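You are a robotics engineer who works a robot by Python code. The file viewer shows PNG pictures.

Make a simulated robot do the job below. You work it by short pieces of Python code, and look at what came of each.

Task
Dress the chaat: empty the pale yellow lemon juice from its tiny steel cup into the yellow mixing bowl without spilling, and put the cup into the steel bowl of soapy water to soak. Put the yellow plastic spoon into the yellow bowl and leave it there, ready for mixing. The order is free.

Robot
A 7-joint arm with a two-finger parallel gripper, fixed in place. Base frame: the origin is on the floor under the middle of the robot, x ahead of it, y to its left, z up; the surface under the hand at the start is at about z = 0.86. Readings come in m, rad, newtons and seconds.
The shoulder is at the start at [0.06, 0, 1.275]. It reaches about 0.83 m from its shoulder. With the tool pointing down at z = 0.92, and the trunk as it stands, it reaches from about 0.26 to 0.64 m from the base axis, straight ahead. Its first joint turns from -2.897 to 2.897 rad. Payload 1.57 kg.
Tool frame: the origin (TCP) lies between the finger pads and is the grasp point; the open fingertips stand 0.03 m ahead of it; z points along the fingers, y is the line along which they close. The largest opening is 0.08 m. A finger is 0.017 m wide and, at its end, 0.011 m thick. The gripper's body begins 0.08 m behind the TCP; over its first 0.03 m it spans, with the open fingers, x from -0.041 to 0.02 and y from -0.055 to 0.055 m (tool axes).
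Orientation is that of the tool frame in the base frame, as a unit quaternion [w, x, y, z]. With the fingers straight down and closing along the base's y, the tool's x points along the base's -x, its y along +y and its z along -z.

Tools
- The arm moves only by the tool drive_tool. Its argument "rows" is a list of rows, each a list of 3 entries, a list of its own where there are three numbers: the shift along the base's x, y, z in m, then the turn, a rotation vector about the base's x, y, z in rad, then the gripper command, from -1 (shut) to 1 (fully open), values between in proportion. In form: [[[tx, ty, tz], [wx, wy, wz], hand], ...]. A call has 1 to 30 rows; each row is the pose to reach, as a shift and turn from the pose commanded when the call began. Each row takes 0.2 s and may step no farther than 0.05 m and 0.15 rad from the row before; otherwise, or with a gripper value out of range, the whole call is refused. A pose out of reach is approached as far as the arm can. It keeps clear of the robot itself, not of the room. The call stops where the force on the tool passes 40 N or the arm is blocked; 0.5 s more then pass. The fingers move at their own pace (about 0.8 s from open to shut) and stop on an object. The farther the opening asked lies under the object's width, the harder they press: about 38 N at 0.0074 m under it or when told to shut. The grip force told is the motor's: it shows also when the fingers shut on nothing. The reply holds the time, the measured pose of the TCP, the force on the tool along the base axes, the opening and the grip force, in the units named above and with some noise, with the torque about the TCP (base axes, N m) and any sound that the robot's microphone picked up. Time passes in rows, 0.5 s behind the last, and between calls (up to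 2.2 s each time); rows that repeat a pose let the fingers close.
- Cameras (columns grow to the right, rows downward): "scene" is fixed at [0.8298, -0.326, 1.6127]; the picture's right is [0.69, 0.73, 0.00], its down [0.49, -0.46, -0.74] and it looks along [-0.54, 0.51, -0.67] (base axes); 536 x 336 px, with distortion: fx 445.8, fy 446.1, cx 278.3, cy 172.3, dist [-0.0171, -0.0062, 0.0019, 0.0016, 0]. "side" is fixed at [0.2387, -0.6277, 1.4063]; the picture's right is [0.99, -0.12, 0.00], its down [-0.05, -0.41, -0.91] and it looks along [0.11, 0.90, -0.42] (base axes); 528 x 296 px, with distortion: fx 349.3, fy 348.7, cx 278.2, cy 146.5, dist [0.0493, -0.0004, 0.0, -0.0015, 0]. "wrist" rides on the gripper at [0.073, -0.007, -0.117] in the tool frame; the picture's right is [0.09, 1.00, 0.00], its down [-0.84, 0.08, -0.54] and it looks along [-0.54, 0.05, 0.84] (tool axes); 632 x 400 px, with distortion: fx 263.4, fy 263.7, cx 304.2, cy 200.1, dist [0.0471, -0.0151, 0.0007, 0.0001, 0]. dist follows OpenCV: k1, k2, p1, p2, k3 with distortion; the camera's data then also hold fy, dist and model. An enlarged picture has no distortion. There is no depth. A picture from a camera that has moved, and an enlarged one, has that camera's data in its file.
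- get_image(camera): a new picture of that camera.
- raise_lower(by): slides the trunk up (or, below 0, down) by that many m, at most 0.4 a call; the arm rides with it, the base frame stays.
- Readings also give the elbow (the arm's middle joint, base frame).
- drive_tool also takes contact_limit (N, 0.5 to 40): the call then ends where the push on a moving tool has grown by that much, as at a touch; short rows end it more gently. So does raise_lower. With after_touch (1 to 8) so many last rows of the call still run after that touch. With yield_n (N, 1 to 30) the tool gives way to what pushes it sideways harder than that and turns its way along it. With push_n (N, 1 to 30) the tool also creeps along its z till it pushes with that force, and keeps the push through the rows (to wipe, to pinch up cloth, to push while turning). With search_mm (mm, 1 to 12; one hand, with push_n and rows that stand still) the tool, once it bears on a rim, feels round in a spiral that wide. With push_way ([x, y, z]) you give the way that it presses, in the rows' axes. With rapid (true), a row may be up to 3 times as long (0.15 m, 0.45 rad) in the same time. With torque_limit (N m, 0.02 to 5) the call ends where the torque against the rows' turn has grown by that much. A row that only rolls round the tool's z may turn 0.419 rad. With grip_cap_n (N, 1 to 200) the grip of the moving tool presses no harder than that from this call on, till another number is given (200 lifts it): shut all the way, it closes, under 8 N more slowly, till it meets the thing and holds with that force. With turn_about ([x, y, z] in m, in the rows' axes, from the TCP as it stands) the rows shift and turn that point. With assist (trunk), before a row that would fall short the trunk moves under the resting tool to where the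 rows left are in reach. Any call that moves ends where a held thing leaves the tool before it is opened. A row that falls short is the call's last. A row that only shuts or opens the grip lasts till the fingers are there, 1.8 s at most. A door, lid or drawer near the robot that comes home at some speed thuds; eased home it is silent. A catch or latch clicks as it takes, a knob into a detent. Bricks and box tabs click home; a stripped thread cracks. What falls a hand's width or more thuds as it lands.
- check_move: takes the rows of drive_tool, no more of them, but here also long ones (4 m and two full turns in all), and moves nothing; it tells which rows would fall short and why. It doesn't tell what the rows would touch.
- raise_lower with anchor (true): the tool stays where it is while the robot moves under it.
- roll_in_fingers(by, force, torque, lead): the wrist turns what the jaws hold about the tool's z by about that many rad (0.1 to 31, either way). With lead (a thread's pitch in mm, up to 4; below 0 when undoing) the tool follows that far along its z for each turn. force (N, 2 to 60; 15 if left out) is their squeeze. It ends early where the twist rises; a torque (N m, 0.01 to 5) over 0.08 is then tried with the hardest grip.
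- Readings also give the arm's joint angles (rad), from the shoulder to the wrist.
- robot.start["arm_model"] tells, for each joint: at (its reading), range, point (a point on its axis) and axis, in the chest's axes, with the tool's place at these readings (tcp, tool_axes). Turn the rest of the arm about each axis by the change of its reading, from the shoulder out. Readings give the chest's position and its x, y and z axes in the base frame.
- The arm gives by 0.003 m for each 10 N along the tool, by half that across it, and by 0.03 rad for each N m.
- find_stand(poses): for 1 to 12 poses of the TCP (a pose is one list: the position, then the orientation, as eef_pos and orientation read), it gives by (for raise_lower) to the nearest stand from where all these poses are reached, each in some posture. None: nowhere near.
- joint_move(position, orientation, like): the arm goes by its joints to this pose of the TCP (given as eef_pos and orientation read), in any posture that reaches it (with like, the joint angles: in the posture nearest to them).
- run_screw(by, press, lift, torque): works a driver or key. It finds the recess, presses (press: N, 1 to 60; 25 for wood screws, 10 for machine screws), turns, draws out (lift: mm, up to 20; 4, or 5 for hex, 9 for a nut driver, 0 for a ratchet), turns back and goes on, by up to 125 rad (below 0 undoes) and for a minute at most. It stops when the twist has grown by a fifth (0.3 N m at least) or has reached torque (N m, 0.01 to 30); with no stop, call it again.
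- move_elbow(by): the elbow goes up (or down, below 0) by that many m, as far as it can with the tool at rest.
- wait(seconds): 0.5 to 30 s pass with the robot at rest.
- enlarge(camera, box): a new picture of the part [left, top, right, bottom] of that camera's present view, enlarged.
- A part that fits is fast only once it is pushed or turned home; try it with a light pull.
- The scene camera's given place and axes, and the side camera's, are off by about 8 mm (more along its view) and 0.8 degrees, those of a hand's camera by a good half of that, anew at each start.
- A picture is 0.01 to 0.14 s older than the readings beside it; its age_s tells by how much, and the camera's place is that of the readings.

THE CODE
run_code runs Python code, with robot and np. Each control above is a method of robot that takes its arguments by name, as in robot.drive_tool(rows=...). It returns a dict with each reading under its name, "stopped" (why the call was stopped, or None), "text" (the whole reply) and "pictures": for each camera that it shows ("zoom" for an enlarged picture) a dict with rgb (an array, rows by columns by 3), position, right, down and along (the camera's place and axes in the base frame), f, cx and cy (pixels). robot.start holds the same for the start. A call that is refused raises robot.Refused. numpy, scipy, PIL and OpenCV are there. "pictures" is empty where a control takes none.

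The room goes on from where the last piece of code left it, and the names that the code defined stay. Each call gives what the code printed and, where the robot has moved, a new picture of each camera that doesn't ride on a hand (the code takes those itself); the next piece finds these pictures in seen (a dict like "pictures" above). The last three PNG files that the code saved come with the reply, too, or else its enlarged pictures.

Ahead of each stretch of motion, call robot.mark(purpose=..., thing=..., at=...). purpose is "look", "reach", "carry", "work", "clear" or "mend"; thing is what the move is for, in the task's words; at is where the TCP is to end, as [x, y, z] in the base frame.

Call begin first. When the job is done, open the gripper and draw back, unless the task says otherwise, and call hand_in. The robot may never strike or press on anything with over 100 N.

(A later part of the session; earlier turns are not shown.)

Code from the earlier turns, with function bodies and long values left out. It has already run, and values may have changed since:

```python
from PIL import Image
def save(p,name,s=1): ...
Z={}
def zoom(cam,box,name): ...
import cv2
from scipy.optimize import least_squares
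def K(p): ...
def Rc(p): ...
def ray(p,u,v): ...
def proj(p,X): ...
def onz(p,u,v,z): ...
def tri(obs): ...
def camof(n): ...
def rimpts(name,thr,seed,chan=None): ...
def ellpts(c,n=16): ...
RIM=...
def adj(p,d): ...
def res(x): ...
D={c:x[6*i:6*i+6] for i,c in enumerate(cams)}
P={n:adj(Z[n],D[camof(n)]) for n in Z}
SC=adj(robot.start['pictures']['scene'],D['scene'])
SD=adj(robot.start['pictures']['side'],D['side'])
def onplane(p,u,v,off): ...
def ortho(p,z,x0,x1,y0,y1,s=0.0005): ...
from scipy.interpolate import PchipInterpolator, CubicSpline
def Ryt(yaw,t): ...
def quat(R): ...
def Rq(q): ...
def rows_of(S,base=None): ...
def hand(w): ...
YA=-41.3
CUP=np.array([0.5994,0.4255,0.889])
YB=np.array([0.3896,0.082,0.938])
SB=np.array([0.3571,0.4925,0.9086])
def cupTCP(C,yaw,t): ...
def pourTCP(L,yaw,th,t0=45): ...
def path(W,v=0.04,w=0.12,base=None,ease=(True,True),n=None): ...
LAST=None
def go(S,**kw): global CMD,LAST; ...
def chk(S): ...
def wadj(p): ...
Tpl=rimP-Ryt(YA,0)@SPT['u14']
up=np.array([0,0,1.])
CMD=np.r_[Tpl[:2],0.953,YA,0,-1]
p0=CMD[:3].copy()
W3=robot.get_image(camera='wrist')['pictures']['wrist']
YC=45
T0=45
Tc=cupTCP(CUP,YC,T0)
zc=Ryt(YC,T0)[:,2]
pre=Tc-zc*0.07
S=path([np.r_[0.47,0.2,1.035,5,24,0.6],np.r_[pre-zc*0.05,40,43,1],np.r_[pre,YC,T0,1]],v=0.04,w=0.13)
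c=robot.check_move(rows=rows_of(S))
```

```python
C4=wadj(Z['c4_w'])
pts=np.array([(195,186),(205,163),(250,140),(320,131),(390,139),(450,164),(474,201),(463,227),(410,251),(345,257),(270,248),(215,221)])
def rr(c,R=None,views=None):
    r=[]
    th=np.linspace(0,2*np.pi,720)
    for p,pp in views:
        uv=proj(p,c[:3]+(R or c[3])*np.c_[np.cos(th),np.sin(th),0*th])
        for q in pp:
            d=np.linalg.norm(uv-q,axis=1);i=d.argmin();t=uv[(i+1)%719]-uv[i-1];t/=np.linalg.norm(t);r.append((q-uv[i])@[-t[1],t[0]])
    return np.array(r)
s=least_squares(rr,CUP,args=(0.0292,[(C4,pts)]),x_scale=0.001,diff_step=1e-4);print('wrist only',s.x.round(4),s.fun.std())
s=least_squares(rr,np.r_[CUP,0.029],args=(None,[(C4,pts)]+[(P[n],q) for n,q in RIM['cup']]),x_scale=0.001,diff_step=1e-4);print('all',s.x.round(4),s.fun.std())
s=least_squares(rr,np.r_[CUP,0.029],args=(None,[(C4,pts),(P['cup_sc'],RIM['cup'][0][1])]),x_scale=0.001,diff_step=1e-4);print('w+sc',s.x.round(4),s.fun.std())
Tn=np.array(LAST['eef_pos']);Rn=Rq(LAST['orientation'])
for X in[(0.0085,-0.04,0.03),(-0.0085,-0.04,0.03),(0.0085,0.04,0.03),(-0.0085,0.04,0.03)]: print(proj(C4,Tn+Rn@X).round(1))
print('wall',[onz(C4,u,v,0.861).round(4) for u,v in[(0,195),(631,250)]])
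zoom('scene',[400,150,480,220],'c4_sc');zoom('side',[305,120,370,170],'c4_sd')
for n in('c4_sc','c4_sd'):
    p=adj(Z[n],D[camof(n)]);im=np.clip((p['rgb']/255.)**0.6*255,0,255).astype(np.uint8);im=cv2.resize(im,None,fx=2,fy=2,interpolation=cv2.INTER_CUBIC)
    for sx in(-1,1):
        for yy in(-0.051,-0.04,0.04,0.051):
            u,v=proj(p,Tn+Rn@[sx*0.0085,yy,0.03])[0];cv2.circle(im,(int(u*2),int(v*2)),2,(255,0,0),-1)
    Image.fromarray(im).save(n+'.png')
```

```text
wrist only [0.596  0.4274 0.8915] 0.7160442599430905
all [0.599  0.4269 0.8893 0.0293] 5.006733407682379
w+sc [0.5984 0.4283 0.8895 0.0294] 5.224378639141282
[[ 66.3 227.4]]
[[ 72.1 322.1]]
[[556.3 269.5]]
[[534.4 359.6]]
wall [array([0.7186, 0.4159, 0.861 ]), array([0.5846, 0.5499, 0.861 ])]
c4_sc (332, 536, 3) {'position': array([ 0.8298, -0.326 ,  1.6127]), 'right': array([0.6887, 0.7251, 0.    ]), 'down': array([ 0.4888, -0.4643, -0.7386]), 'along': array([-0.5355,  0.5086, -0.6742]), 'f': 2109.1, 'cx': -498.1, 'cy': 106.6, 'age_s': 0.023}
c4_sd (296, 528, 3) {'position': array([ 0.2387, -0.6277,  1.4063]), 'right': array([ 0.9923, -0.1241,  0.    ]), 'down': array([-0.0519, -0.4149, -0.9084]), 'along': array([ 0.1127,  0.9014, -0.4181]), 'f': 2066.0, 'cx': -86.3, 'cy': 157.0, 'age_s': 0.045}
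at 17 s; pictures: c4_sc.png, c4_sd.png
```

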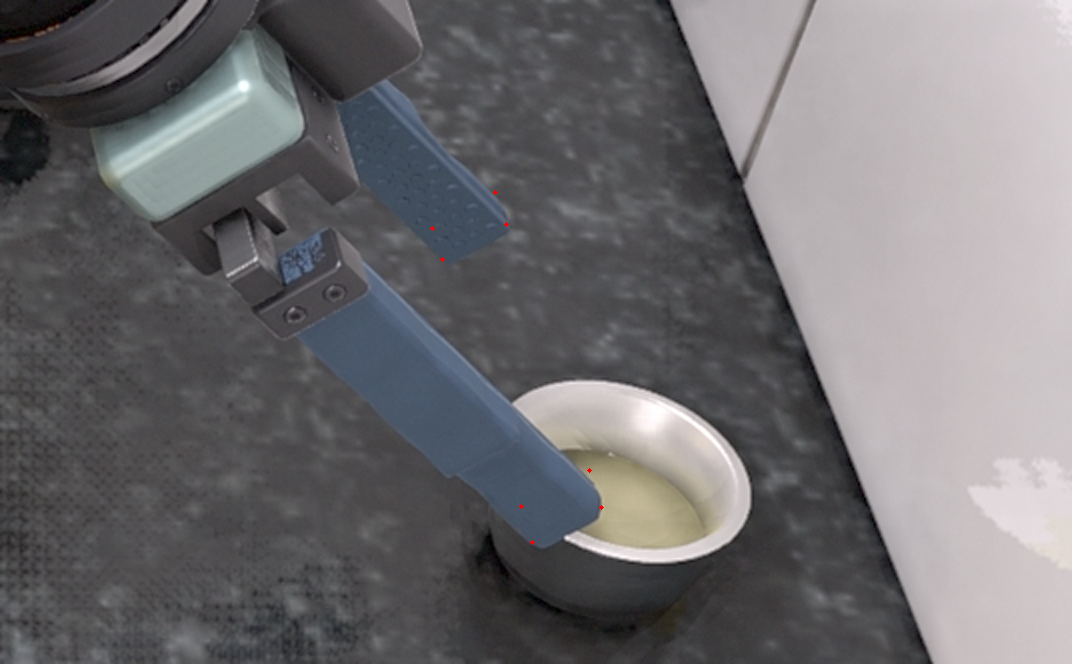

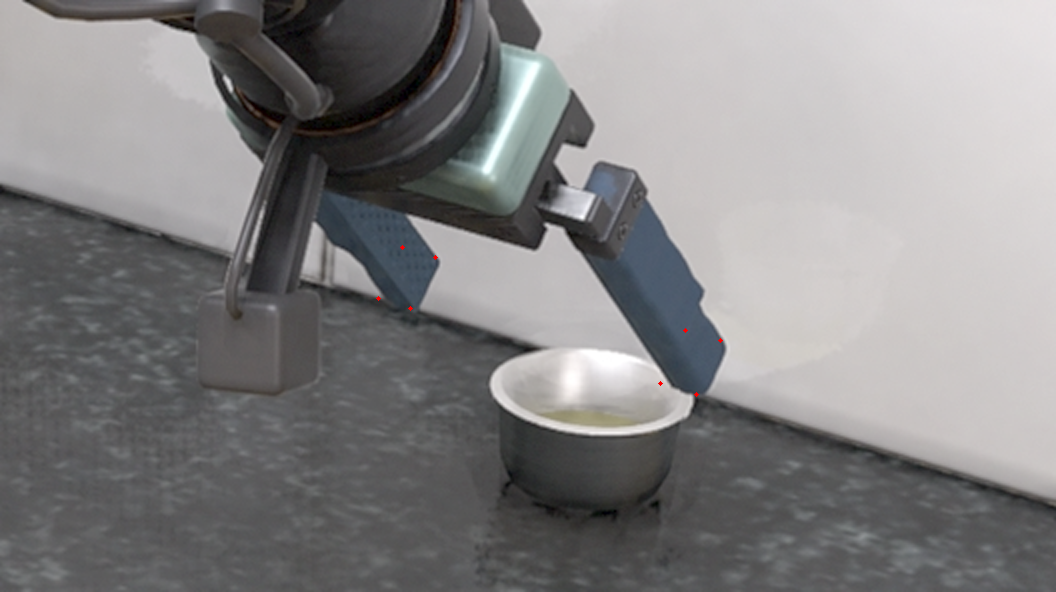

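```python
CUP=np.array([0.5982,0.4268,0.8895])
Tc=cupTCP(CUP,YC,T0)-[0.001,0,0]
robot.mark(purpose='reach',thing='tiny steel cup of lemon juice',at=[float(v) for v in Tc])
S=path([np.r_[Tc,YC,T0,hand(0.074)]],v=0.02)
S=np.vstack([S,np.r_[Tc,YC,T0,-1]])
go(S,grip_cap_n=28)
u,v=proj(wadj(robot.get_image(camera='wrist')['pictures']['wrist']),CUP)[0]
zoom('wrist',[int(u-110),int(v-75),int(u+110),int(v+65)],'c5_w')
zoom('scene',[410,165,480,222],'c5_sc');zoom('side',[312,128,370,170],'c5_sd')
```

```text
time: 19.7
eef_pos: [0.593, 0.4217, 0.8991]
orientation: [0.354, -0.354, 0.853, 0.147]
contact_force: [-0.8, -0.5, -0.3]
wrist_torque: [-0.03, 0.02, -0.01]
grip_width: 0.0572
gripper_force: 22.5
joint angles: [-1.129, 1.157, 1.637, 0.908, -0.586, -0.709, -1.025]
elbow: [0.2037, 0.2346, 1.1531]
joints allow a turn about the tool's z of: [4.538, -2.618]
trunk travel left (down, up): [-0.651, 0.339]
chest position: [-0.0006, 0.0002, 1.276]
chest axes: [[1.0, 0.0, 0.0], [0.0, 1.0, 0.0], [0.0, 0.0, 1.0]]
c5_w (396, 632, 3) {'position': array([0.5021, 0.3232, 0.929 ]), 'right': array([-0.7496,  0.6587, -0.0644]), 'down': array([0.0909, 0.1989, 0.9758]), 'along': array([ 0.6556,  0.7256, -0.209 ]), 'f': 748.7, 'cx': 327.6, 'cy': 274.1, 'age_s': 0.023}
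c5_sc (332, 536, 3) {'position': array([ 0.8298, -0.326 ,  1.6127]), 'right': array([0.6887, 0.7251, 0.    ]), 'down': array([ 0.4888, -0.4643, -0.7386]), 'along': array([-0.5355,  0.5086, -0.6742]), 'f': 2591.7, 'cx': -702.2, 'cy': 43.3, 'age_s': 0.042}
c5_sd (296, 528, 3) {'position': array([ 0.2387, -0.6277,  1.4063]), 'right': array([ 0.9923, -0.1241,  0.    ]), 'down': array([-0.0519, -0.4149, -0.9084]), 'along': array([ 0.1127,  0.9014, -0.4181]), 'f': 2462.2, 'cx': -178.1, 'cy': 130.3, 'age_s': 0.031}
at 20 s; pictures: scene, side, c5_w.png, c5_sc.png, c5_sd.png
```

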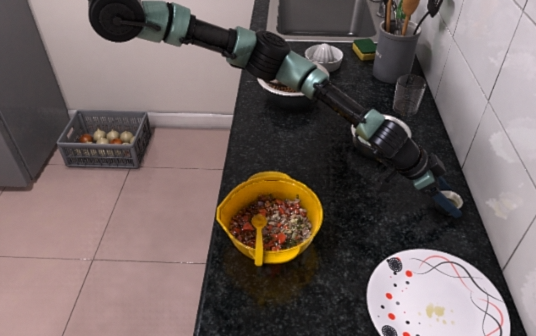

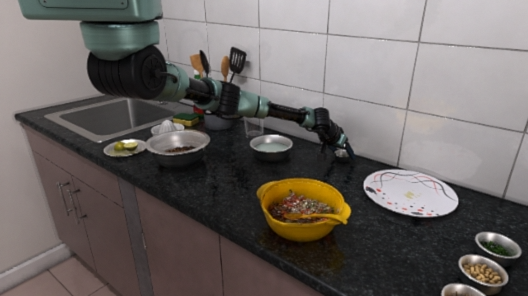

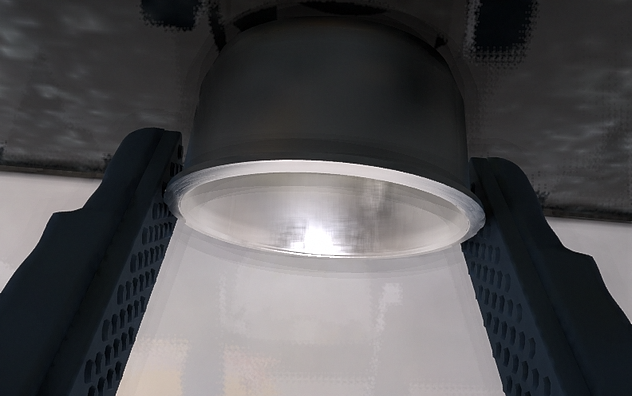

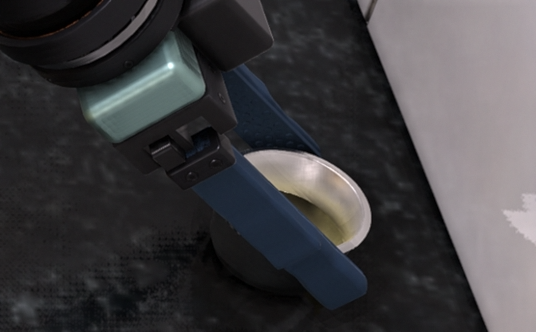

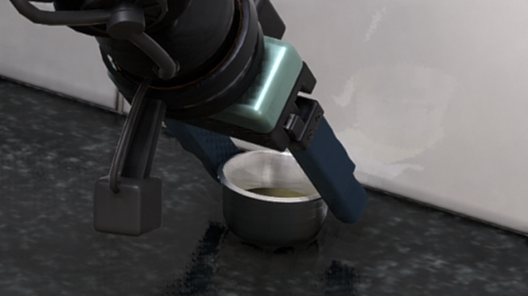

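```python
Tg=np.array(LAST['eef_pos']);Rg=Ryt(YC,T0)
Ct=Rg.T@(CUP-Tg);Ct[1]=0;print('cup in tool',Ct)
u0=np.array([np.cos(np.radians(YC)),np.sin(np.radians(YC)),0])
Lt=Ct+Rg.T@(u0*0.029)
th=np.linspace(0,2*np.pi,24,endpoint=False);ring=np.c_[np.cos(th),np.sin(th),0*th]
cupP=np.vstack([Ct+(ring*0.029)@Rg,Ct+(ring*0.025-up*0.029)@Rg])
fing=np.array([(sx*0.0085,sy*yy,z) for sx in(-1,1) for sy in(-1,1) for z in np.linspace(-0.08,0.03,12) for yy in(0.029,0.04 if z>0 else 0.046)])
body=np.array([(x_,y_,z) for x_ in np.linspace(-0.041,0.02,5) for y_ in np.linspace(-0.055,0.055,7) for z in(-0.08,-0.095,-0.11)]+[(0.047*np.cos(t),0.047*np.sin(t),z) for t in th for z in(-0.12,-0.15,-0.19,-0.23)])
cam=np.array([(0.075+i*0.02,j*0.02,-0.122+k*0.02) for i in(-1,0,1) for j in(-1,0,1) for k in(-1,0,1)])
t2=np.linspace(0,2*np.pi,120);ring2=np.c_[np.cos(t2),np.sin(t2),0*t2]
obst=np.vstack([YB+ring2*0.1,YB+ring2*0.092-up*0.02,YB+ring2*0.12-up*0.004]+[np.linspace([0.347,0.084,0.892],[0.445,-0.002,0.945],20),np.linspace([0.445,-0.002,0.945],[0.467,-0.021,0.943],5)])
from scipy.spatial import cKDTree
KT=cKDTree(obst)
def clr(s,KT=KT):
    R=Ryt(s[3],s[4]);return [round(float(KT.query(s[:3]+q@R.T)[0].min()),3) for q in(cupP,fing,body,cam)]
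PSI=90
Lxy=np.array([0.41,0.096])
def lipz(t): return float(PchipInterpolator([0,15,30,55,90,120],[0.978,0.962,0.947,0.939,0.939,0.943])(t))
def pourS(t): return np.r_[np.r_[Lxy,lipz(t)]-Ryt(PSI,T0-t)@Lt,PSI,T0-t,-1]
ps=pourS(0)
Sc=path([np.r_[CMD[:3]+[-0.004,-0.005,0.03],YC,T0,-1],np.r_[0.55,0.35,0.99,52,T0,-1],np.r_[0.47,0.2,1.012,72,T0,-1],np.r_[ps[:3]+[0.008,0.03,0.016],87,T0,-1],ps],v=0.026,w=0.1)
for s in Sc: print(s.round(3).tolist(),clr(s))
for t in range(0,121,10): print(t,pourS(t).round(3).tolist(),clr(pourS(t)))
chk(np.vstack([Sc]+[pourS(t) for t in(20,40,60,80,100,110,120)]))
```

```text
cup in tool [0.00163823 0.         0.01193823]
[0.591, 0.421, 0.905, 45.0, 45.0, -1.0] [0.256, 0.205, 0.133, 0.108]
[0.589, 0.418, 0.924, 45.0, 45.0, -1.0] [0.249, 0.204, 0.142, 0.107]
[0.582, 0.407, 0.946, 45.646, 45.0, -1.0] [0.236, 0.198, 0.148, 0.102]
[0.573, 0.391, 0.964, 47.245, 45.0, -1.0] [0.219, 0.189, 0.146, 0.096]
[0.563, 0.373, 0.978, 49.305, 45.0, -1.0] [0.2, 0.179, 0.141, 0.091]
[0.552, 0.353, 0.989, 51.646, 45.0, -1.0] [0.179, 0.168, 0.133, 0.081]
[0.54, 0.332, 0.995, 54.212, 45.0, -1.0] [0.155, 0.155, 0.125, 0.073]
[0.528, 0.31, 1.0, 57.009, 45.0, -1.0] [0.132, 0.142, 0.121, 0.071]
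[0.516, 0.288, 1.004, 59.958, 45.0, -1.0] [0.108, 0.128, 0.12, 0.071]
[0.504, 0.265, 1.008, 63.003, 45.0, -1.0] [0.086, 0.111, 0.119, 0.076]
[0.492, 0.243, 1.01, 66.101, 45.0, -1.0] [0.065, 0.094, 0.116, 0.083]
[0.48, 0.22, 1.012, 69.215, 45.0, -1.0] [0.048, 0.076, 0.116, 0.088]
[0.469, 0.198, 1.012, 72.303, 45.0, -1.0] [0.04, 0.059, 0.116, 0.088]
[0.457, 0.175, 1.012, 75.464, 45.0, -1.0] [0.035, 0.05, 0.116, 0.081]
[0.446, 0.153, 1.01, 78.702, 45.0, -1.0] [0.034, 0.045, 0.115, 0.072]
[0.434, 0.13, 1.009, 81.913, 45.0, -1.0] [0.032, 0.044, 0.113, 0.07]
[0.424, 0.107, 1.006, 84.98, 45.0, -1.0] [0.04, 0.044, 0.11, 0.074]
[0.416, 0.083, 1.002, 87.722, 45.0, -1.0] [0.052, 0.048, 0.1, 0.075]
[0.412, 0.067, 0.992, 89.324, 45.0, -1.0] [0.035, 0.047, 0.09, 0.072]
[0.41, 0.06, 0.988, 90.0, 45.0, -1.0] [0.027, 0.045, 0.086, 0.072]
0 [0.41, 0.06, 0.988, 90.0, 45.0, -1.0] [0.027, 0.045, 0.086, 0.072]
10 [0.41, 0.062, 0.983, 90.0, 35.0, -1.0] [0.024, 0.042, 0.092, 0.086]
20 [0.41, 0.065, 0.978, 90.0, 25.0, -1.0] [0.022, 0.04, 0.098, 0.1]
30 [0.41, 0.069, 0.973, 90.0, 15.0, -1.0] [0.023, 0.035, 0.105, 0.112]
40 [0.41, 0.074, 0.973, 90.0, 5.0, -1.0] [0.023, 0.035, 0.114, 0.124]
50 [0.41, 0.08, 0.973, 90.0, -5.0, -1.0] [0.024, 0.037, 0.112, 0.138]
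60 [0.41, 0.086, 0.975, 90.0, -15.0, -1.0] [0.027, 0.04, 0.104, 0.155]
70 [0.41, 0.093, 0.976, 90.0, -25.0, -1.0] [0.03, 0.04, 0.094, 0.165]
80 [0.41, 0.099, 0.976, 90.0, -35.0, -1.0] [0.033, 0.04, 0.08, 0.161]
90 [0.41, 0.106, 0.975, 90.0, -45.0, -1.0] [0.037, 0.04, 0.066, 0.151]
100 [0.41, 0.112, 0.974, 90.0, -55.0, -1.0] [0.042, 0.038, 0.052, 0.14]
110 [0.41, 0.117, 0.972, 90.0, -65.0, -1.0] [0.048, 0.035, 0.035, 0.127]
120 [0.41, 0.122, 0.97, 90.0, -75.0, -1.0] [0.051, 0.03, 0.019, 0.114]
27 every row is in reach
at 20 s; pictures: scene, side
```

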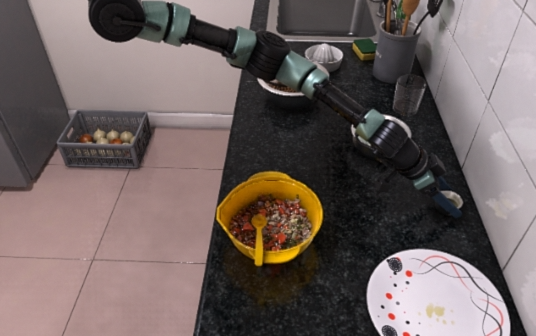

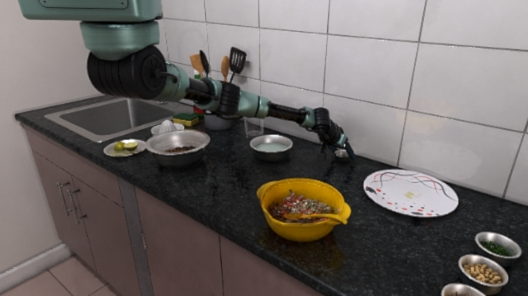

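```python
robot.mark(purpose='carry',thing='tiny steel cup of lemon juice',at=[float(v) for v in ps[:3]])
go(Sc)
zoom('wrist',[190,85,410,225],'c6_w')
zoom('scene',[205,150,345,265],'c6_sc');zoom('side',[250,150,365,245],'c6_sd')
```

```text
time: 24.2
eef_pos: [0.4098, 0.0609, 0.9898]
orientation: [-0.272, 0.656, -0.651, -0.269]
contact_force: [-0.1, -0.6, -0.7]
wrist_torque: [-0.02, 0.03, 0.01]
grip_width: 0.0572
gripper_force: 22.4
joint angles: [-0.663, 1.571, 1.983, 1.958, -1.218, -1.957, -2.902]
elbow: [0.314, 0.1634, 1.2637]
joints allow a turn about the tool's z of: [5.934, 0.0]
trunk travel left (down, up): [-0.651, 0.339]
chest position: [-0.0006, 0.0002, 1.2756]
chest axes: [[1.0, 0.0, 0.0], [0.0, 1.0, 0.0], [0.0, 0.0, 1.0]]
c6_w (396, 632, 3) {'position': array([ 0.4161, -0.0725,  1.0207]), 'right': array([-0.9951, -0.0685, -0.0711]), 'down': array([-0.084 ,  0.2081,  0.9745]), 'along': array([-0.052 ,  0.9757, -0.2129]), 'f': 749.9, 'cx': 327.6, 'cy': 324.9, 'age_s': 0.034}
c6_sc (332, 536, 3) {'position': array([ 0.8298, -0.326 ,  1.6127]), 'right': array([0.6887, 0.7251, 0.    ]), 'down': array([ 0.4888, -0.4643, -0.7386]), 'along': array([-0.5355,  0.5086, -0.6742]), 'f': 1286.3, 'cx': 277.7, 'cy': 64.3, 'age_s': 0.021}
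c6_sd (296, 528, 3) {'position': array([ 0.2387, -0.6277,  1.4063]), 'right': array([ 0.9923, -0.1241,  0.    ]), 'down': array([-0.0519, -0.4149, -0.9084]), 'along': array([ 0.1127,  0.9014, -0.4181]), 'f': 1092.2, 'cx': 172.5, 'cy': -11.1, 'age_s': 0.043}
at 25 s; pictures: scene, side, c6_w.png, c6_sc.png, c6_sd.png
```

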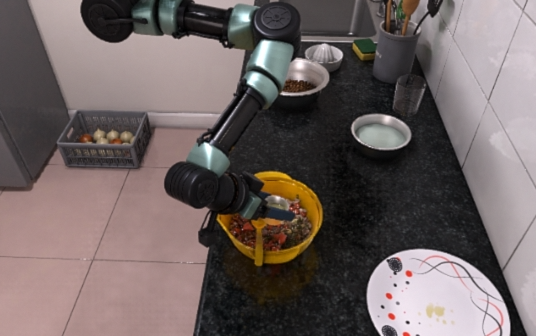

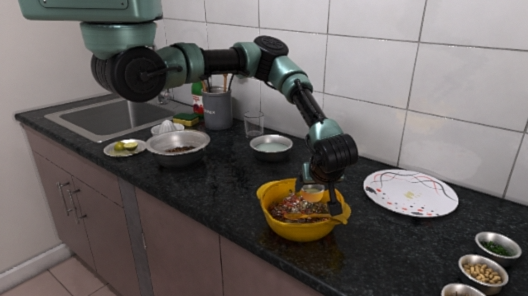

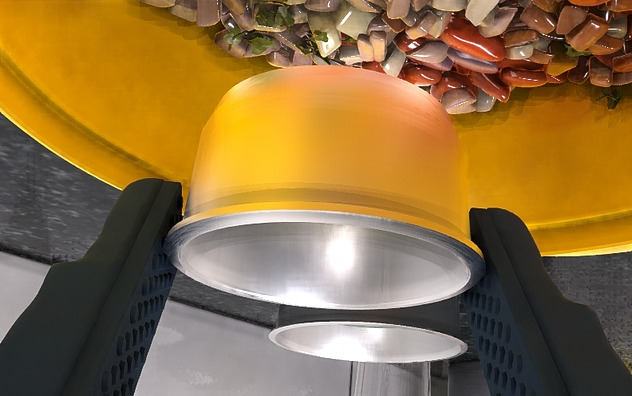

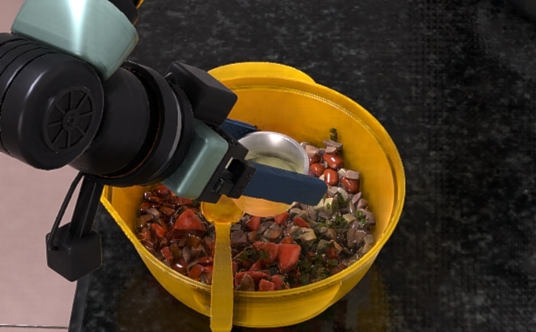

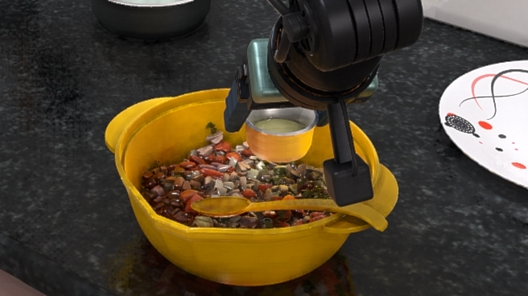

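```python
ang=[3,9,16,23,29,34,39,44,49,54,59,64,69,74,79,85,91,97,103,109,113,115,115,115,115]
S=np.array([pourS(t) for t in ang])
c=robot.check_move(rows=rows_of(S));print(c['text'])
if 'every row' in c['text']:
    robot.mark(purpose='work',thing='pour the lemon juice into the yellow mixing bowl',at=[float(v) for v in S[-1][:3]])
    go(S)
    W7=robot.get_image(camera='wrist')['pictures']['wrist'];save(W7,'w7.png',2)
    zoom('scene',[205,150,345,265],'c7_sc');zoom('side',[250,150,365,245],'c7_sd')
```

```text
every row is in reach
time: 29.7
eef_pos: [0.4109, 0.1202, 0.971]
orientation: [0.403, 0.581, -0.58, 0.405]
contact_force: [0.7, 0.4, -0.1]
mean force: [-0.24, 0.02, -0.07]
wrist_torque: [-0.02, 0.01, 0.0]
grip_width: 0.0572
gripper_force: 22.2
joint angles: [-1.419, 1.026, 1.56, 1.18, -2.241, -1.681, -1.325]
elbow: [0.1301, 0.2482, 1.1198]
joints allow a turn about the tool's z of: [4.363, -1.92]
trunk travel left (down, up): [-0.651, 0.339]
chest position: [-0.0007, -0.0001, 1.2758]
chest axes: [[1.0, 0.0, 0.0], [0.0, 1.0, 0.0], [0.0, 0.0, 1.0]]
c7_sc (332, 536, 3) {'position': array([ 0.8298, -0.326 ,  1.6127]), 'right': array([0.6887, 0.7251, 0.    ]), 'down': array([ 0.4888, -0.4643, -0.7386]), 'along': array([-0.5355,  0.5086, -0.6742]), 'f': 1286.3, 'cx': 277.7, 'cy': 64.3, 'age_s': 0.014}
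c7_sd (296, 528, 3) {'position': array([ 0.2387, -0.6277,  1.4063]), 'right': array([ 0.9923, -0.1241,  0.    ]), 'down': array([-0.0519, -0.4149, -0.9084]), 'along': array([ 0.1127,  0.9014, -0.4181]), 'f': 1092.2, 'cx': 172.5, 'cy': -11.1, 'age_s': 0.015}
at 31 s; pictures: scene, side, w7.png, c7_sc.png, c7_sd.png
```

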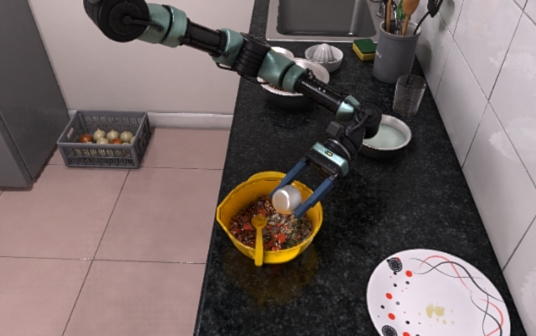

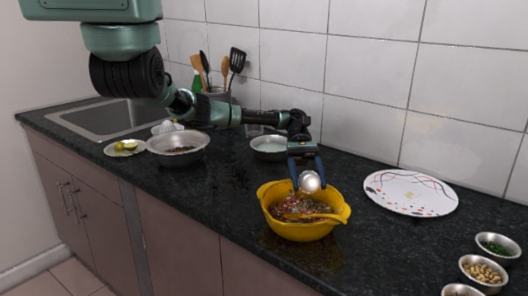

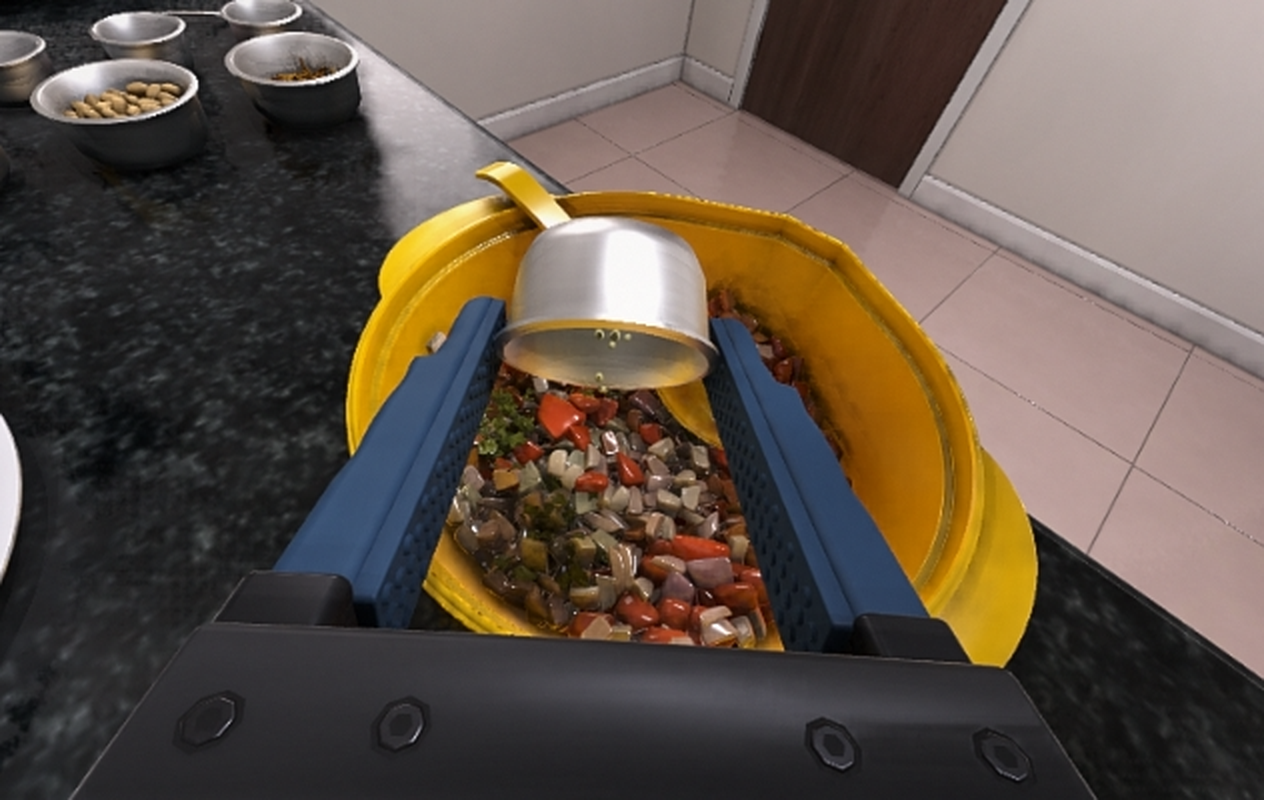

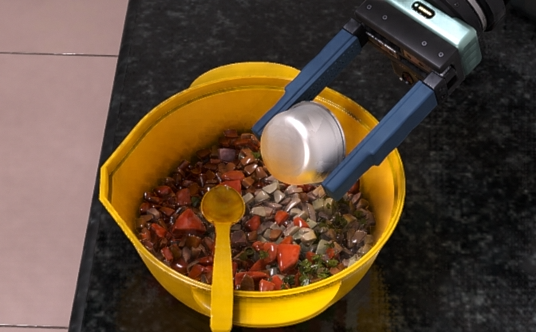

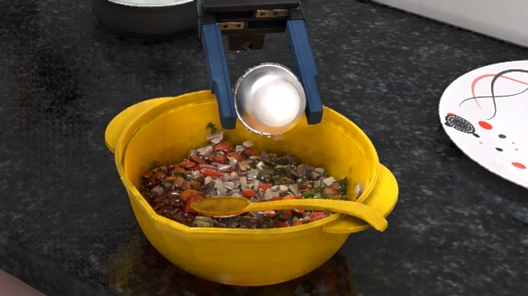

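```python
zoom('wrist',[235,135,375,223],'c8_w')
# soapy bowl water level, glass place
for z in(0.885,0.89,0.895):
    q=np.array([onz(P['sb_sc'],u,v,z)[:2] for u,v in[(114,152),(150,120),(220,103),(290,113),(350,143),(385,178),(394,203)]])
    q2=np.array([onz(P['sb_sd'],u,v,z)[:2] for u,v in[(138,151),(180,126),(260,117),(330,125),(376,148)]])
    print(z,np.linalg.norm(q-SB[:2],axis=1).round(3),np.linalg.norm(q2-SB[:2],axis=1).round(3))
print('glass',onz(SC,404,106,0.862),onz(SD,254,132,0.862))
print('big steel',onz(SC,293,76,0.93),onz(SD,178,141,0.93))
```

```text
c8_w (396, 632, 3) {'position': array([0.416 , 0.2054, 1.0803]), 'right': array([-0.9957, -0.0341,  0.0862]), 'down': array([-0.0789,  0.7994, -0.5956]), 'along': array([-0.0486, -0.5998, -0.7987]), 'f': 1188.0, 'cx': 312.2, 'cy': 292.7, 'age_s': 0.03}
0.885 [0.066 0.063 0.062 0.061 0.061 0.064 0.066] [0.062 0.06  0.056 0.059 0.063]
0.89 [0.065 0.059 0.056 0.054 0.056 0.062 0.066] [0.061 0.052 0.044 0.051 0.06 ]
0.895 [0.065 0.056 0.049 0.048 0.052 0.06  0.066] [0.061 0.045 0.033 0.044 0.06 ]
glass [0.29899744 0.69317663 0.862     ] [0.3088943  0.71474117 0.862     ]
big steel [0.03984991 0.48880925 0.93      ] [0.0401872  0.49212674 0.93      ]
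at 32 s; pictures: c8_w.png
```

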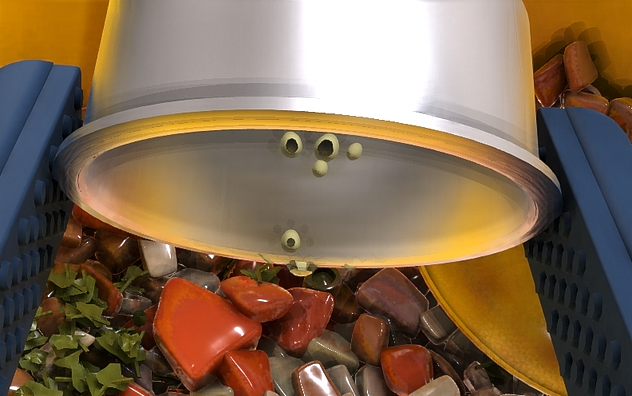

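```python
YS=72
def cS(C,yaw,t,h=-1): return np.r_[np.array(C)-Ryt(yaw,t)@Ct,yaw,t,h]
Cf=np.r_[SB[:2],0.8915]
Wp=[cS([0.41,0.112,0.985],90,-45),cS([0.408,0.125,1.003],89,-15),cS([0.395,0.23,1.012],84,15),cS([0.37,0.41,0.995],76,38),cS(Cf+[0.001,-0.012,0.065],73,44),cS(Cf+up*0.03,YS,45),cS(Cf+up*0.008,YS,45)]
S=path(Wp,v=0.034,w=0.125)
KT2=cKDTree(np.vstack([obst,SB+ring2*0.072]))
for s in S: print(s.round(3).tolist(),clr(s,KT2))
c=robot.check_move(rows=rows_of(S));print(len(S),c['text'])
if 'every row' in c['text'] and min(min(clr(s,KT2)) for s in S)>0.014:
    robot.mark(purpose='carry',thing='tiny steel cup into the steel bowl of soapy water',at=[float(v) for v in cS(Cf,YS,45)[:3]])
    go(S)
    W8=robot.get_image(camera='wrist')['pictures']['wrist'];save(W8,'w8.png',2)
    zoom('scene',[335,95,430,165],'c9_sc');zoom('side',[235,115,315,170],'c9_sd')
```

```text
[0.41, 0.12, 0.973, 90.0, -67.587, -1.0] [0.052, 0.035, 0.033, 0.125]
[0.41, 0.12, 0.978, 90.0, -62.415, -1.0] [0.053, 0.039, 0.045, 0.136]
[0.41, 0.121, 0.984, 90.0, -55.52, -1.0] [0.055, 0.043, 0.062, 0.149]
[0.41, 0.121, 0.989, 90.0, -48.624, -1.0] [0.055, 0.044, 0.078, 0.16]
[0.41, 0.122, 0.995, 89.985, -41.729, -1.0] [0.056, 0.045, 0.092, 0.171]
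[0.41, 0.123, 1.001, 89.86, -34.835, -1.0] [0.056, 0.046, 0.107, 0.181]
[0.409, 0.125, 1.006, 89.631, -27.943, -1.0] [0.057, 0.048, 0.121, 0.189]
[0.409, 0.127, 1.011, 89.321, -21.055, -1.0] [0.056, 0.05, 0.133, 0.195]
[0.408, 0.13, 1.014, 88.95, -14.17, -1.0] [0.055, 0.051, 0.144, 0.197]
[0.406, 0.141, 1.017, 88.266, -7.309, -1.0] [0.051, 0.051, 0.154, 0.197]
[0.404, 0.162, 1.02, 87.233, -0.492, -1.0] [0.04, 0.052, 0.162, 0.193]
[0.4, 0.188, 1.022, 85.952, 6.283, -1.0] [0.035, 0.054, 0.162, 0.188]
[0.396, 0.219, 1.024, 84.472, 13.017, -1.0] [0.047, 0.061, 0.159, 0.176]
[0.392, 0.251, 1.023, 82.92, 19.113, -1.0] [0.063, 0.077, 0.156, 0.156]
[0.387, 0.283, 1.022, 81.416, 24.037, -1.0] [0.077, 0.101, 0.155, 0.139]
[0.382, 0.316, 1.019, 79.944, 28.274, -1.0] [0.101, 0.117, 0.155, 0.125]
[0.377, 0.348, 1.015, 78.498, 32.059, -1.0] [0.08, 0.095, 0.159, 0.117]
[0.372, 0.38, 1.01, 77.073, 35.522, -1.0] [0.06, 0.076, 0.165, 0.112]
[0.367, 0.412, 1.004, 75.683, 38.721, -1.0] [0.054, 0.067, 0.161, 0.117]
[0.362, 0.441, 0.992, 74.489, 41.364, -1.0] [0.045, 0.055, 0.137, 0.127]
[0.357, 0.468, 0.973, 73.343, 43.52, -1.0] [0.039, 0.044, 0.111, 0.116]
[0.355, 0.483, 0.945, 72.205, 44.816, -1.0] [0.045, 0.032, 0.079, 0.084]
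[0.355, 0.486, 0.921, 72.0, 45.0, -1.0] [0.043, 0.025, 0.055, 0.065]
[0.355, 0.486, 0.909, 72.0, 45.0, -1.0] [0.044, 0.02, 0.043, 0.057]
24 every row is in reach
time: 37.2
eef_pos: [0.3547, 0.4862, 0.909]
orientation: [0.309, -0.545, 0.746, 0.227]
contact_force: [-0.1, 0.5, -0.8]
wrist_torque: [0.02, 0.01, 0.01]
grip_width: 0.0572
gripper_force: 22.4
joint angles: [-1.648, 1.503, 2.183, 1.581, -0.501, -0.941, -1.845]
elbow: [0.0632, 0.2996, 1.2416]
joints allow a turn about the tool's z of: [5.236, -2.443]
trunk travel left (down, up): [-0.651, 0.339]
chest position: [0.0002, 0.0001, 1.2802]
chest axes: [[1.0, 0.0, 0.0], [0.0, 1.0, 0.0], [0.0, 0.0, 1.0]]
c9_sc (332, 536, 3) {'position': array([ 0.8298, -0.326 ,  1.6127]), 'right': array([0.6887, 0.7251, 0.    ]), 'down': array([ 0.4888, -0.4643, -0.7386]), 'along': array([-0.5355,  0.5086, -0.6742]), 'f': 2106.5, 'cx': -225.0, 'cy': 366.2, 'age_s': 0.031}
c9_sd (296, 528, 3) {'position': array([ 0.2387, -0.6277,  1.4063]), 'right': array([ 0.9923, -0.1241,  0.    ]), 'down': array([-0.0519, -0.4149, -0.9084]), 'along': array([ 0.1127,  0.9014, -0.4181]), 'f': 1877.9, 'cx': 280.9, 'cy': 169.7, 'age_s': 0.02}
at 37 s; pictures: scene, side, w8.png, c9_sc.png, c9_sd.png
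```

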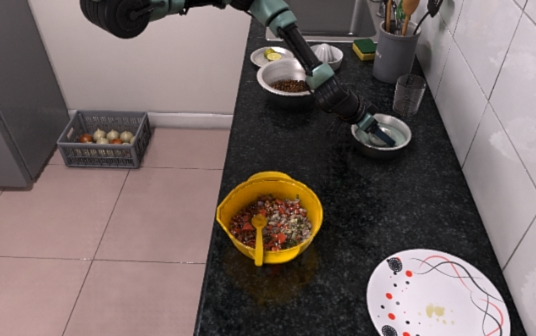

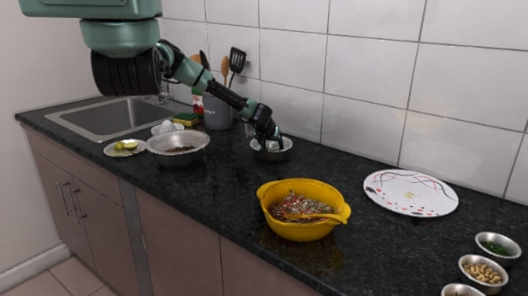

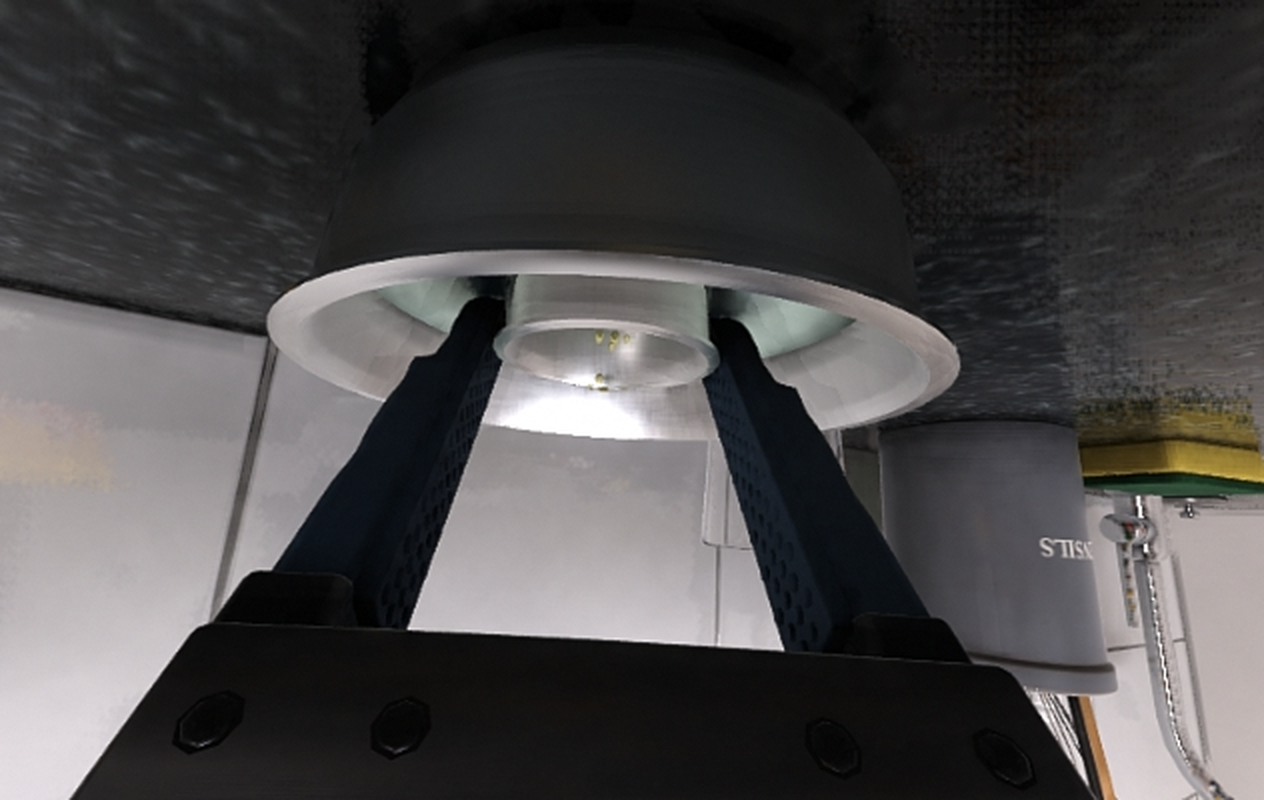

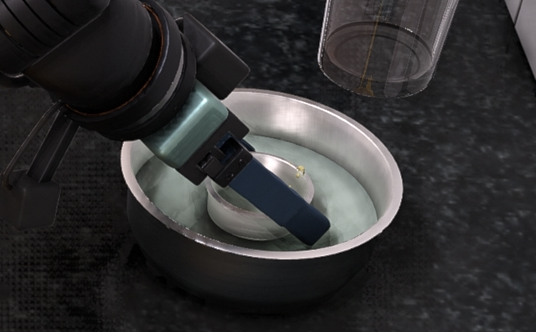

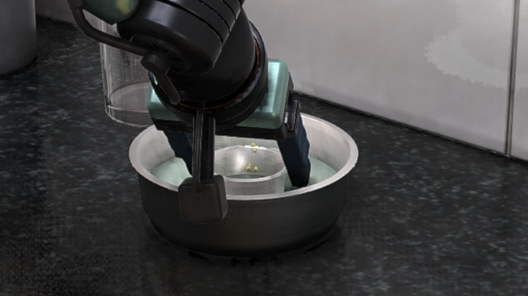

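```python
S=[cS(Cf+up*d,YS,45) for d in(0.004,0.001,-0.0015,-0.004)]
go(S,contact_limit=2.5)
zoom('scene',[335,95,430,165],'c9_sc')
```

```text
time: 38.7
eef_pos: [0.3549, 0.485, 0.902]
orientation: [0.309, -0.545, 0.746, 0.226]
contact_force: [0.0, -0.1, -0.3]
wrist_torque: [0.02, 0.02, -0.04]
grip_width: 0.0572
gripper_force: 22.4
joint angles: [-1.642, 1.482, 2.185, 1.56, -0.489, -0.934, -1.843]
elbow: [0.0652, 0.2954, 1.238]
joints allow a turn about the tool's z of: [5.236, -2.443]
trunk travel left (down, up): [-0.655, 0.335]
chest position: [0.0001, 0.0, 1.2801]
chest axes: [[1.0, 0.0, 0.0001], [0.0, 1.0, 0.0001], [-0.0001, -0.0001, 1.0]]
stopped in row 4: the force on the tool changed by as much as was asked; the commanded pose now lies on the row's line, as far along as the tool got
c9_sc (332, 536, 3) {'position': array([ 0.8298, -0.326 ,  1.6127]), 'right': array([0.6887, 0.7251, 0.    ]), 'down': array([ 0.4888, -0.4643, -0.7386]), 'along': array([-0.5355,  0.5086, -0.6742]), 'f': 2106.5, 'cx': -225.0, 'cy': 366.2, 'age_s': 0.041}
at 39 s; pictures: scene, side, c9_sc.png
```

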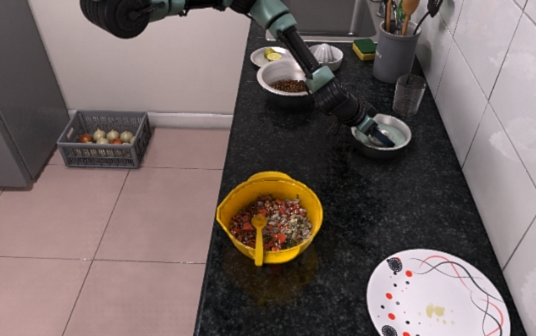

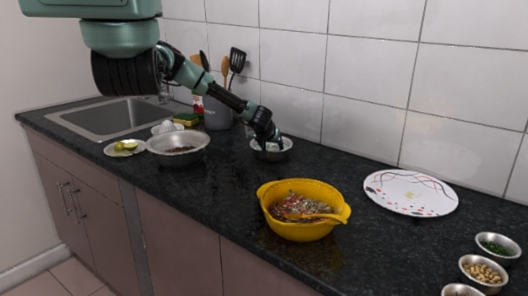

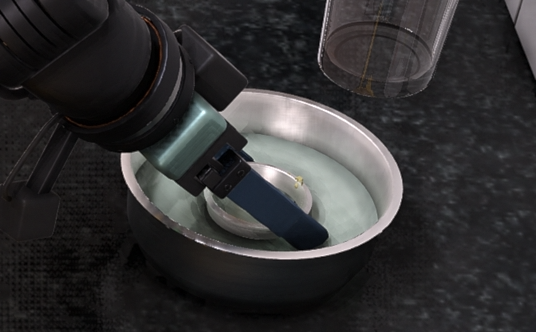

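```python
p0=CMD[:3].copy();CMD=np.r_[p0,YS,45,-1];zs=Ryt(YS,45)[:,2]
e=p0-zs*0.09+up*0.08
robot.mark(purpose='clear',thing='tiny steel cup',at=[float(v) for v in e])
S=np.vstack([np.r_[p0,YS,45,hand(0.076)],path([np.r_[p0-zs*0.015+up*0.03,YS,45,hand(0.077)],np.r_[e,YS,45,1]],v=0.03,base=np.r_[p0,YS,45,hand(0.076)])])
go(S)
W9=robot.get_image(camera='wrist')['pictures']['wrist'];save(W9,'w9.png',2)
zoom('scene',[335,95,430,165],'c9_sc');zoom('scene',[195,160,345,275],'y9_sc')
```

```text
time: 41.2
eef_pos: [0.3352, 0.4243, 1.0456]
orientation: [0.31, -0.544, 0.747, 0.226]
contact_force: [0.3, 0.2, 0.2]
wrist_torque: [-0.01, -0.01, 0.04]
grip_width: 0.079
gripper_force: 0.1
joint angles: [-1.806, 1.826, 1.983, 2.054, -0.744, -1.154, -1.843]
elbow: [0.0209, 0.2915, 1.3424]
joints allow a turn about the tool's z of: [0.873, -2.443]
trunk travel left (down, up): [-0.655, 0.335]
chest position: [-0.0003, 0.0007, 1.2787]
chest axes: [[1.0, 0.0, 0.0], [0.0, 1.0, -0.0001], [0.0, 0.0001, 1.0]]
c9_sc (332, 536, 3) {'position': array([ 0.8298, -0.326 ,  1.6127]), 'right': array([0.6887, 0.7251, 0.    ]), 'down': array([ 0.4888, -0.4643, -0.7386]), 'along': array([-0.5355,  0.5086, -0.6742]), 'f': 2106.5, 'cx': -225.0, 'cy': 366.2, 'age_s': 0.029}
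y9_sc (332, 536, 3) {'position': array([ 0.8298, -0.326 ,  1.6127]), 'right': array([0.6887, 0.7251, 0.    ]), 'down': array([ 0.4888, -0.4643, -0.7386]), 'along': array([-0.5355,  0.5086, -0.6742]), 'f': 1286.3, 'cx': 292.1, 'cy': 35.4, 'age_s': 0.029}
at 41 s; pictures: scene, side, w9.png, c9_sc.png, y9_sc.png
```

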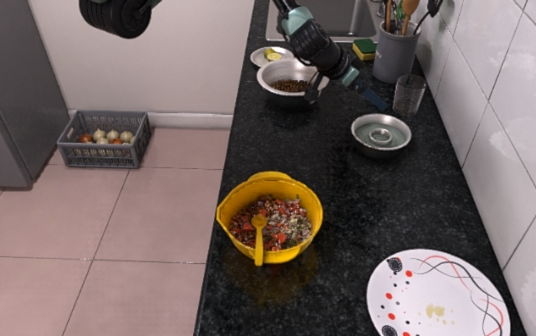

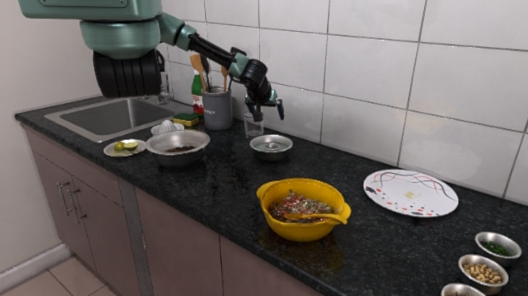

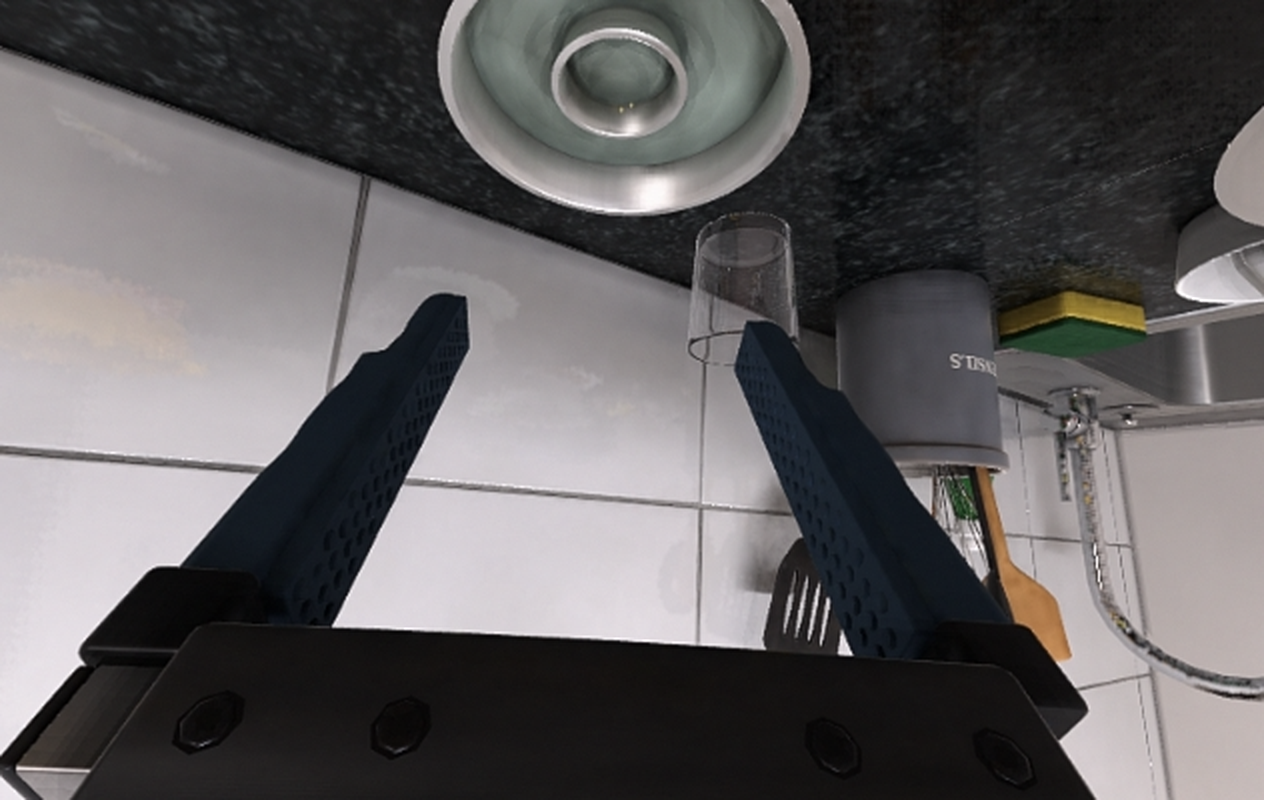

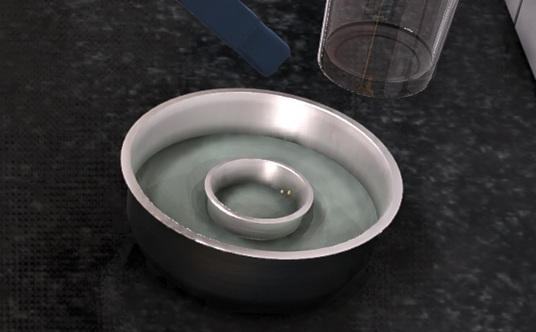

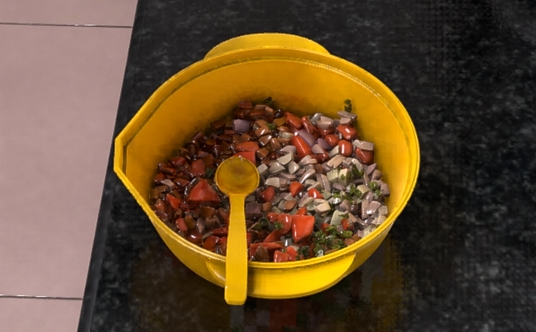

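```python
for c in('scene','side'):
    A=robot.start['pictures'][c]['rgb'];B=robot.get_image(camera=c)['pictures'][c]['rgb']
    d=np.clip(np.abs(cv2.GaussianBlur(A.astype(float),(3,3),0)-cv2.GaussianBlur(B.astype(float),(3,3),0))*4,0,255).astype(np.uint8)
    Image.fromarray(d).resize((d.shape[1]*2,d.shape[0]*2)).save('d_'+c+'.png')
zoom('scene',[270,130,490,275],'cnt_sc')
```

```text
cnt_sc (332, 536, 3) {'position': array([ 0.8298, -0.326 ,  1.6127]), 'right': array([0.6887, 0.7251, 0.    ]), 'down': array([ 0.4888, -0.4643, -0.7386]), 'along': array([-0.5355,  0.5086, -0.6742]), 'f': 1018.2, 'cx': 35.1, 'cy': 97.1, 'age_s': 0.029}
at 41 s; pictures: d_scene.png, d_side.png, cnt_sc.png
```

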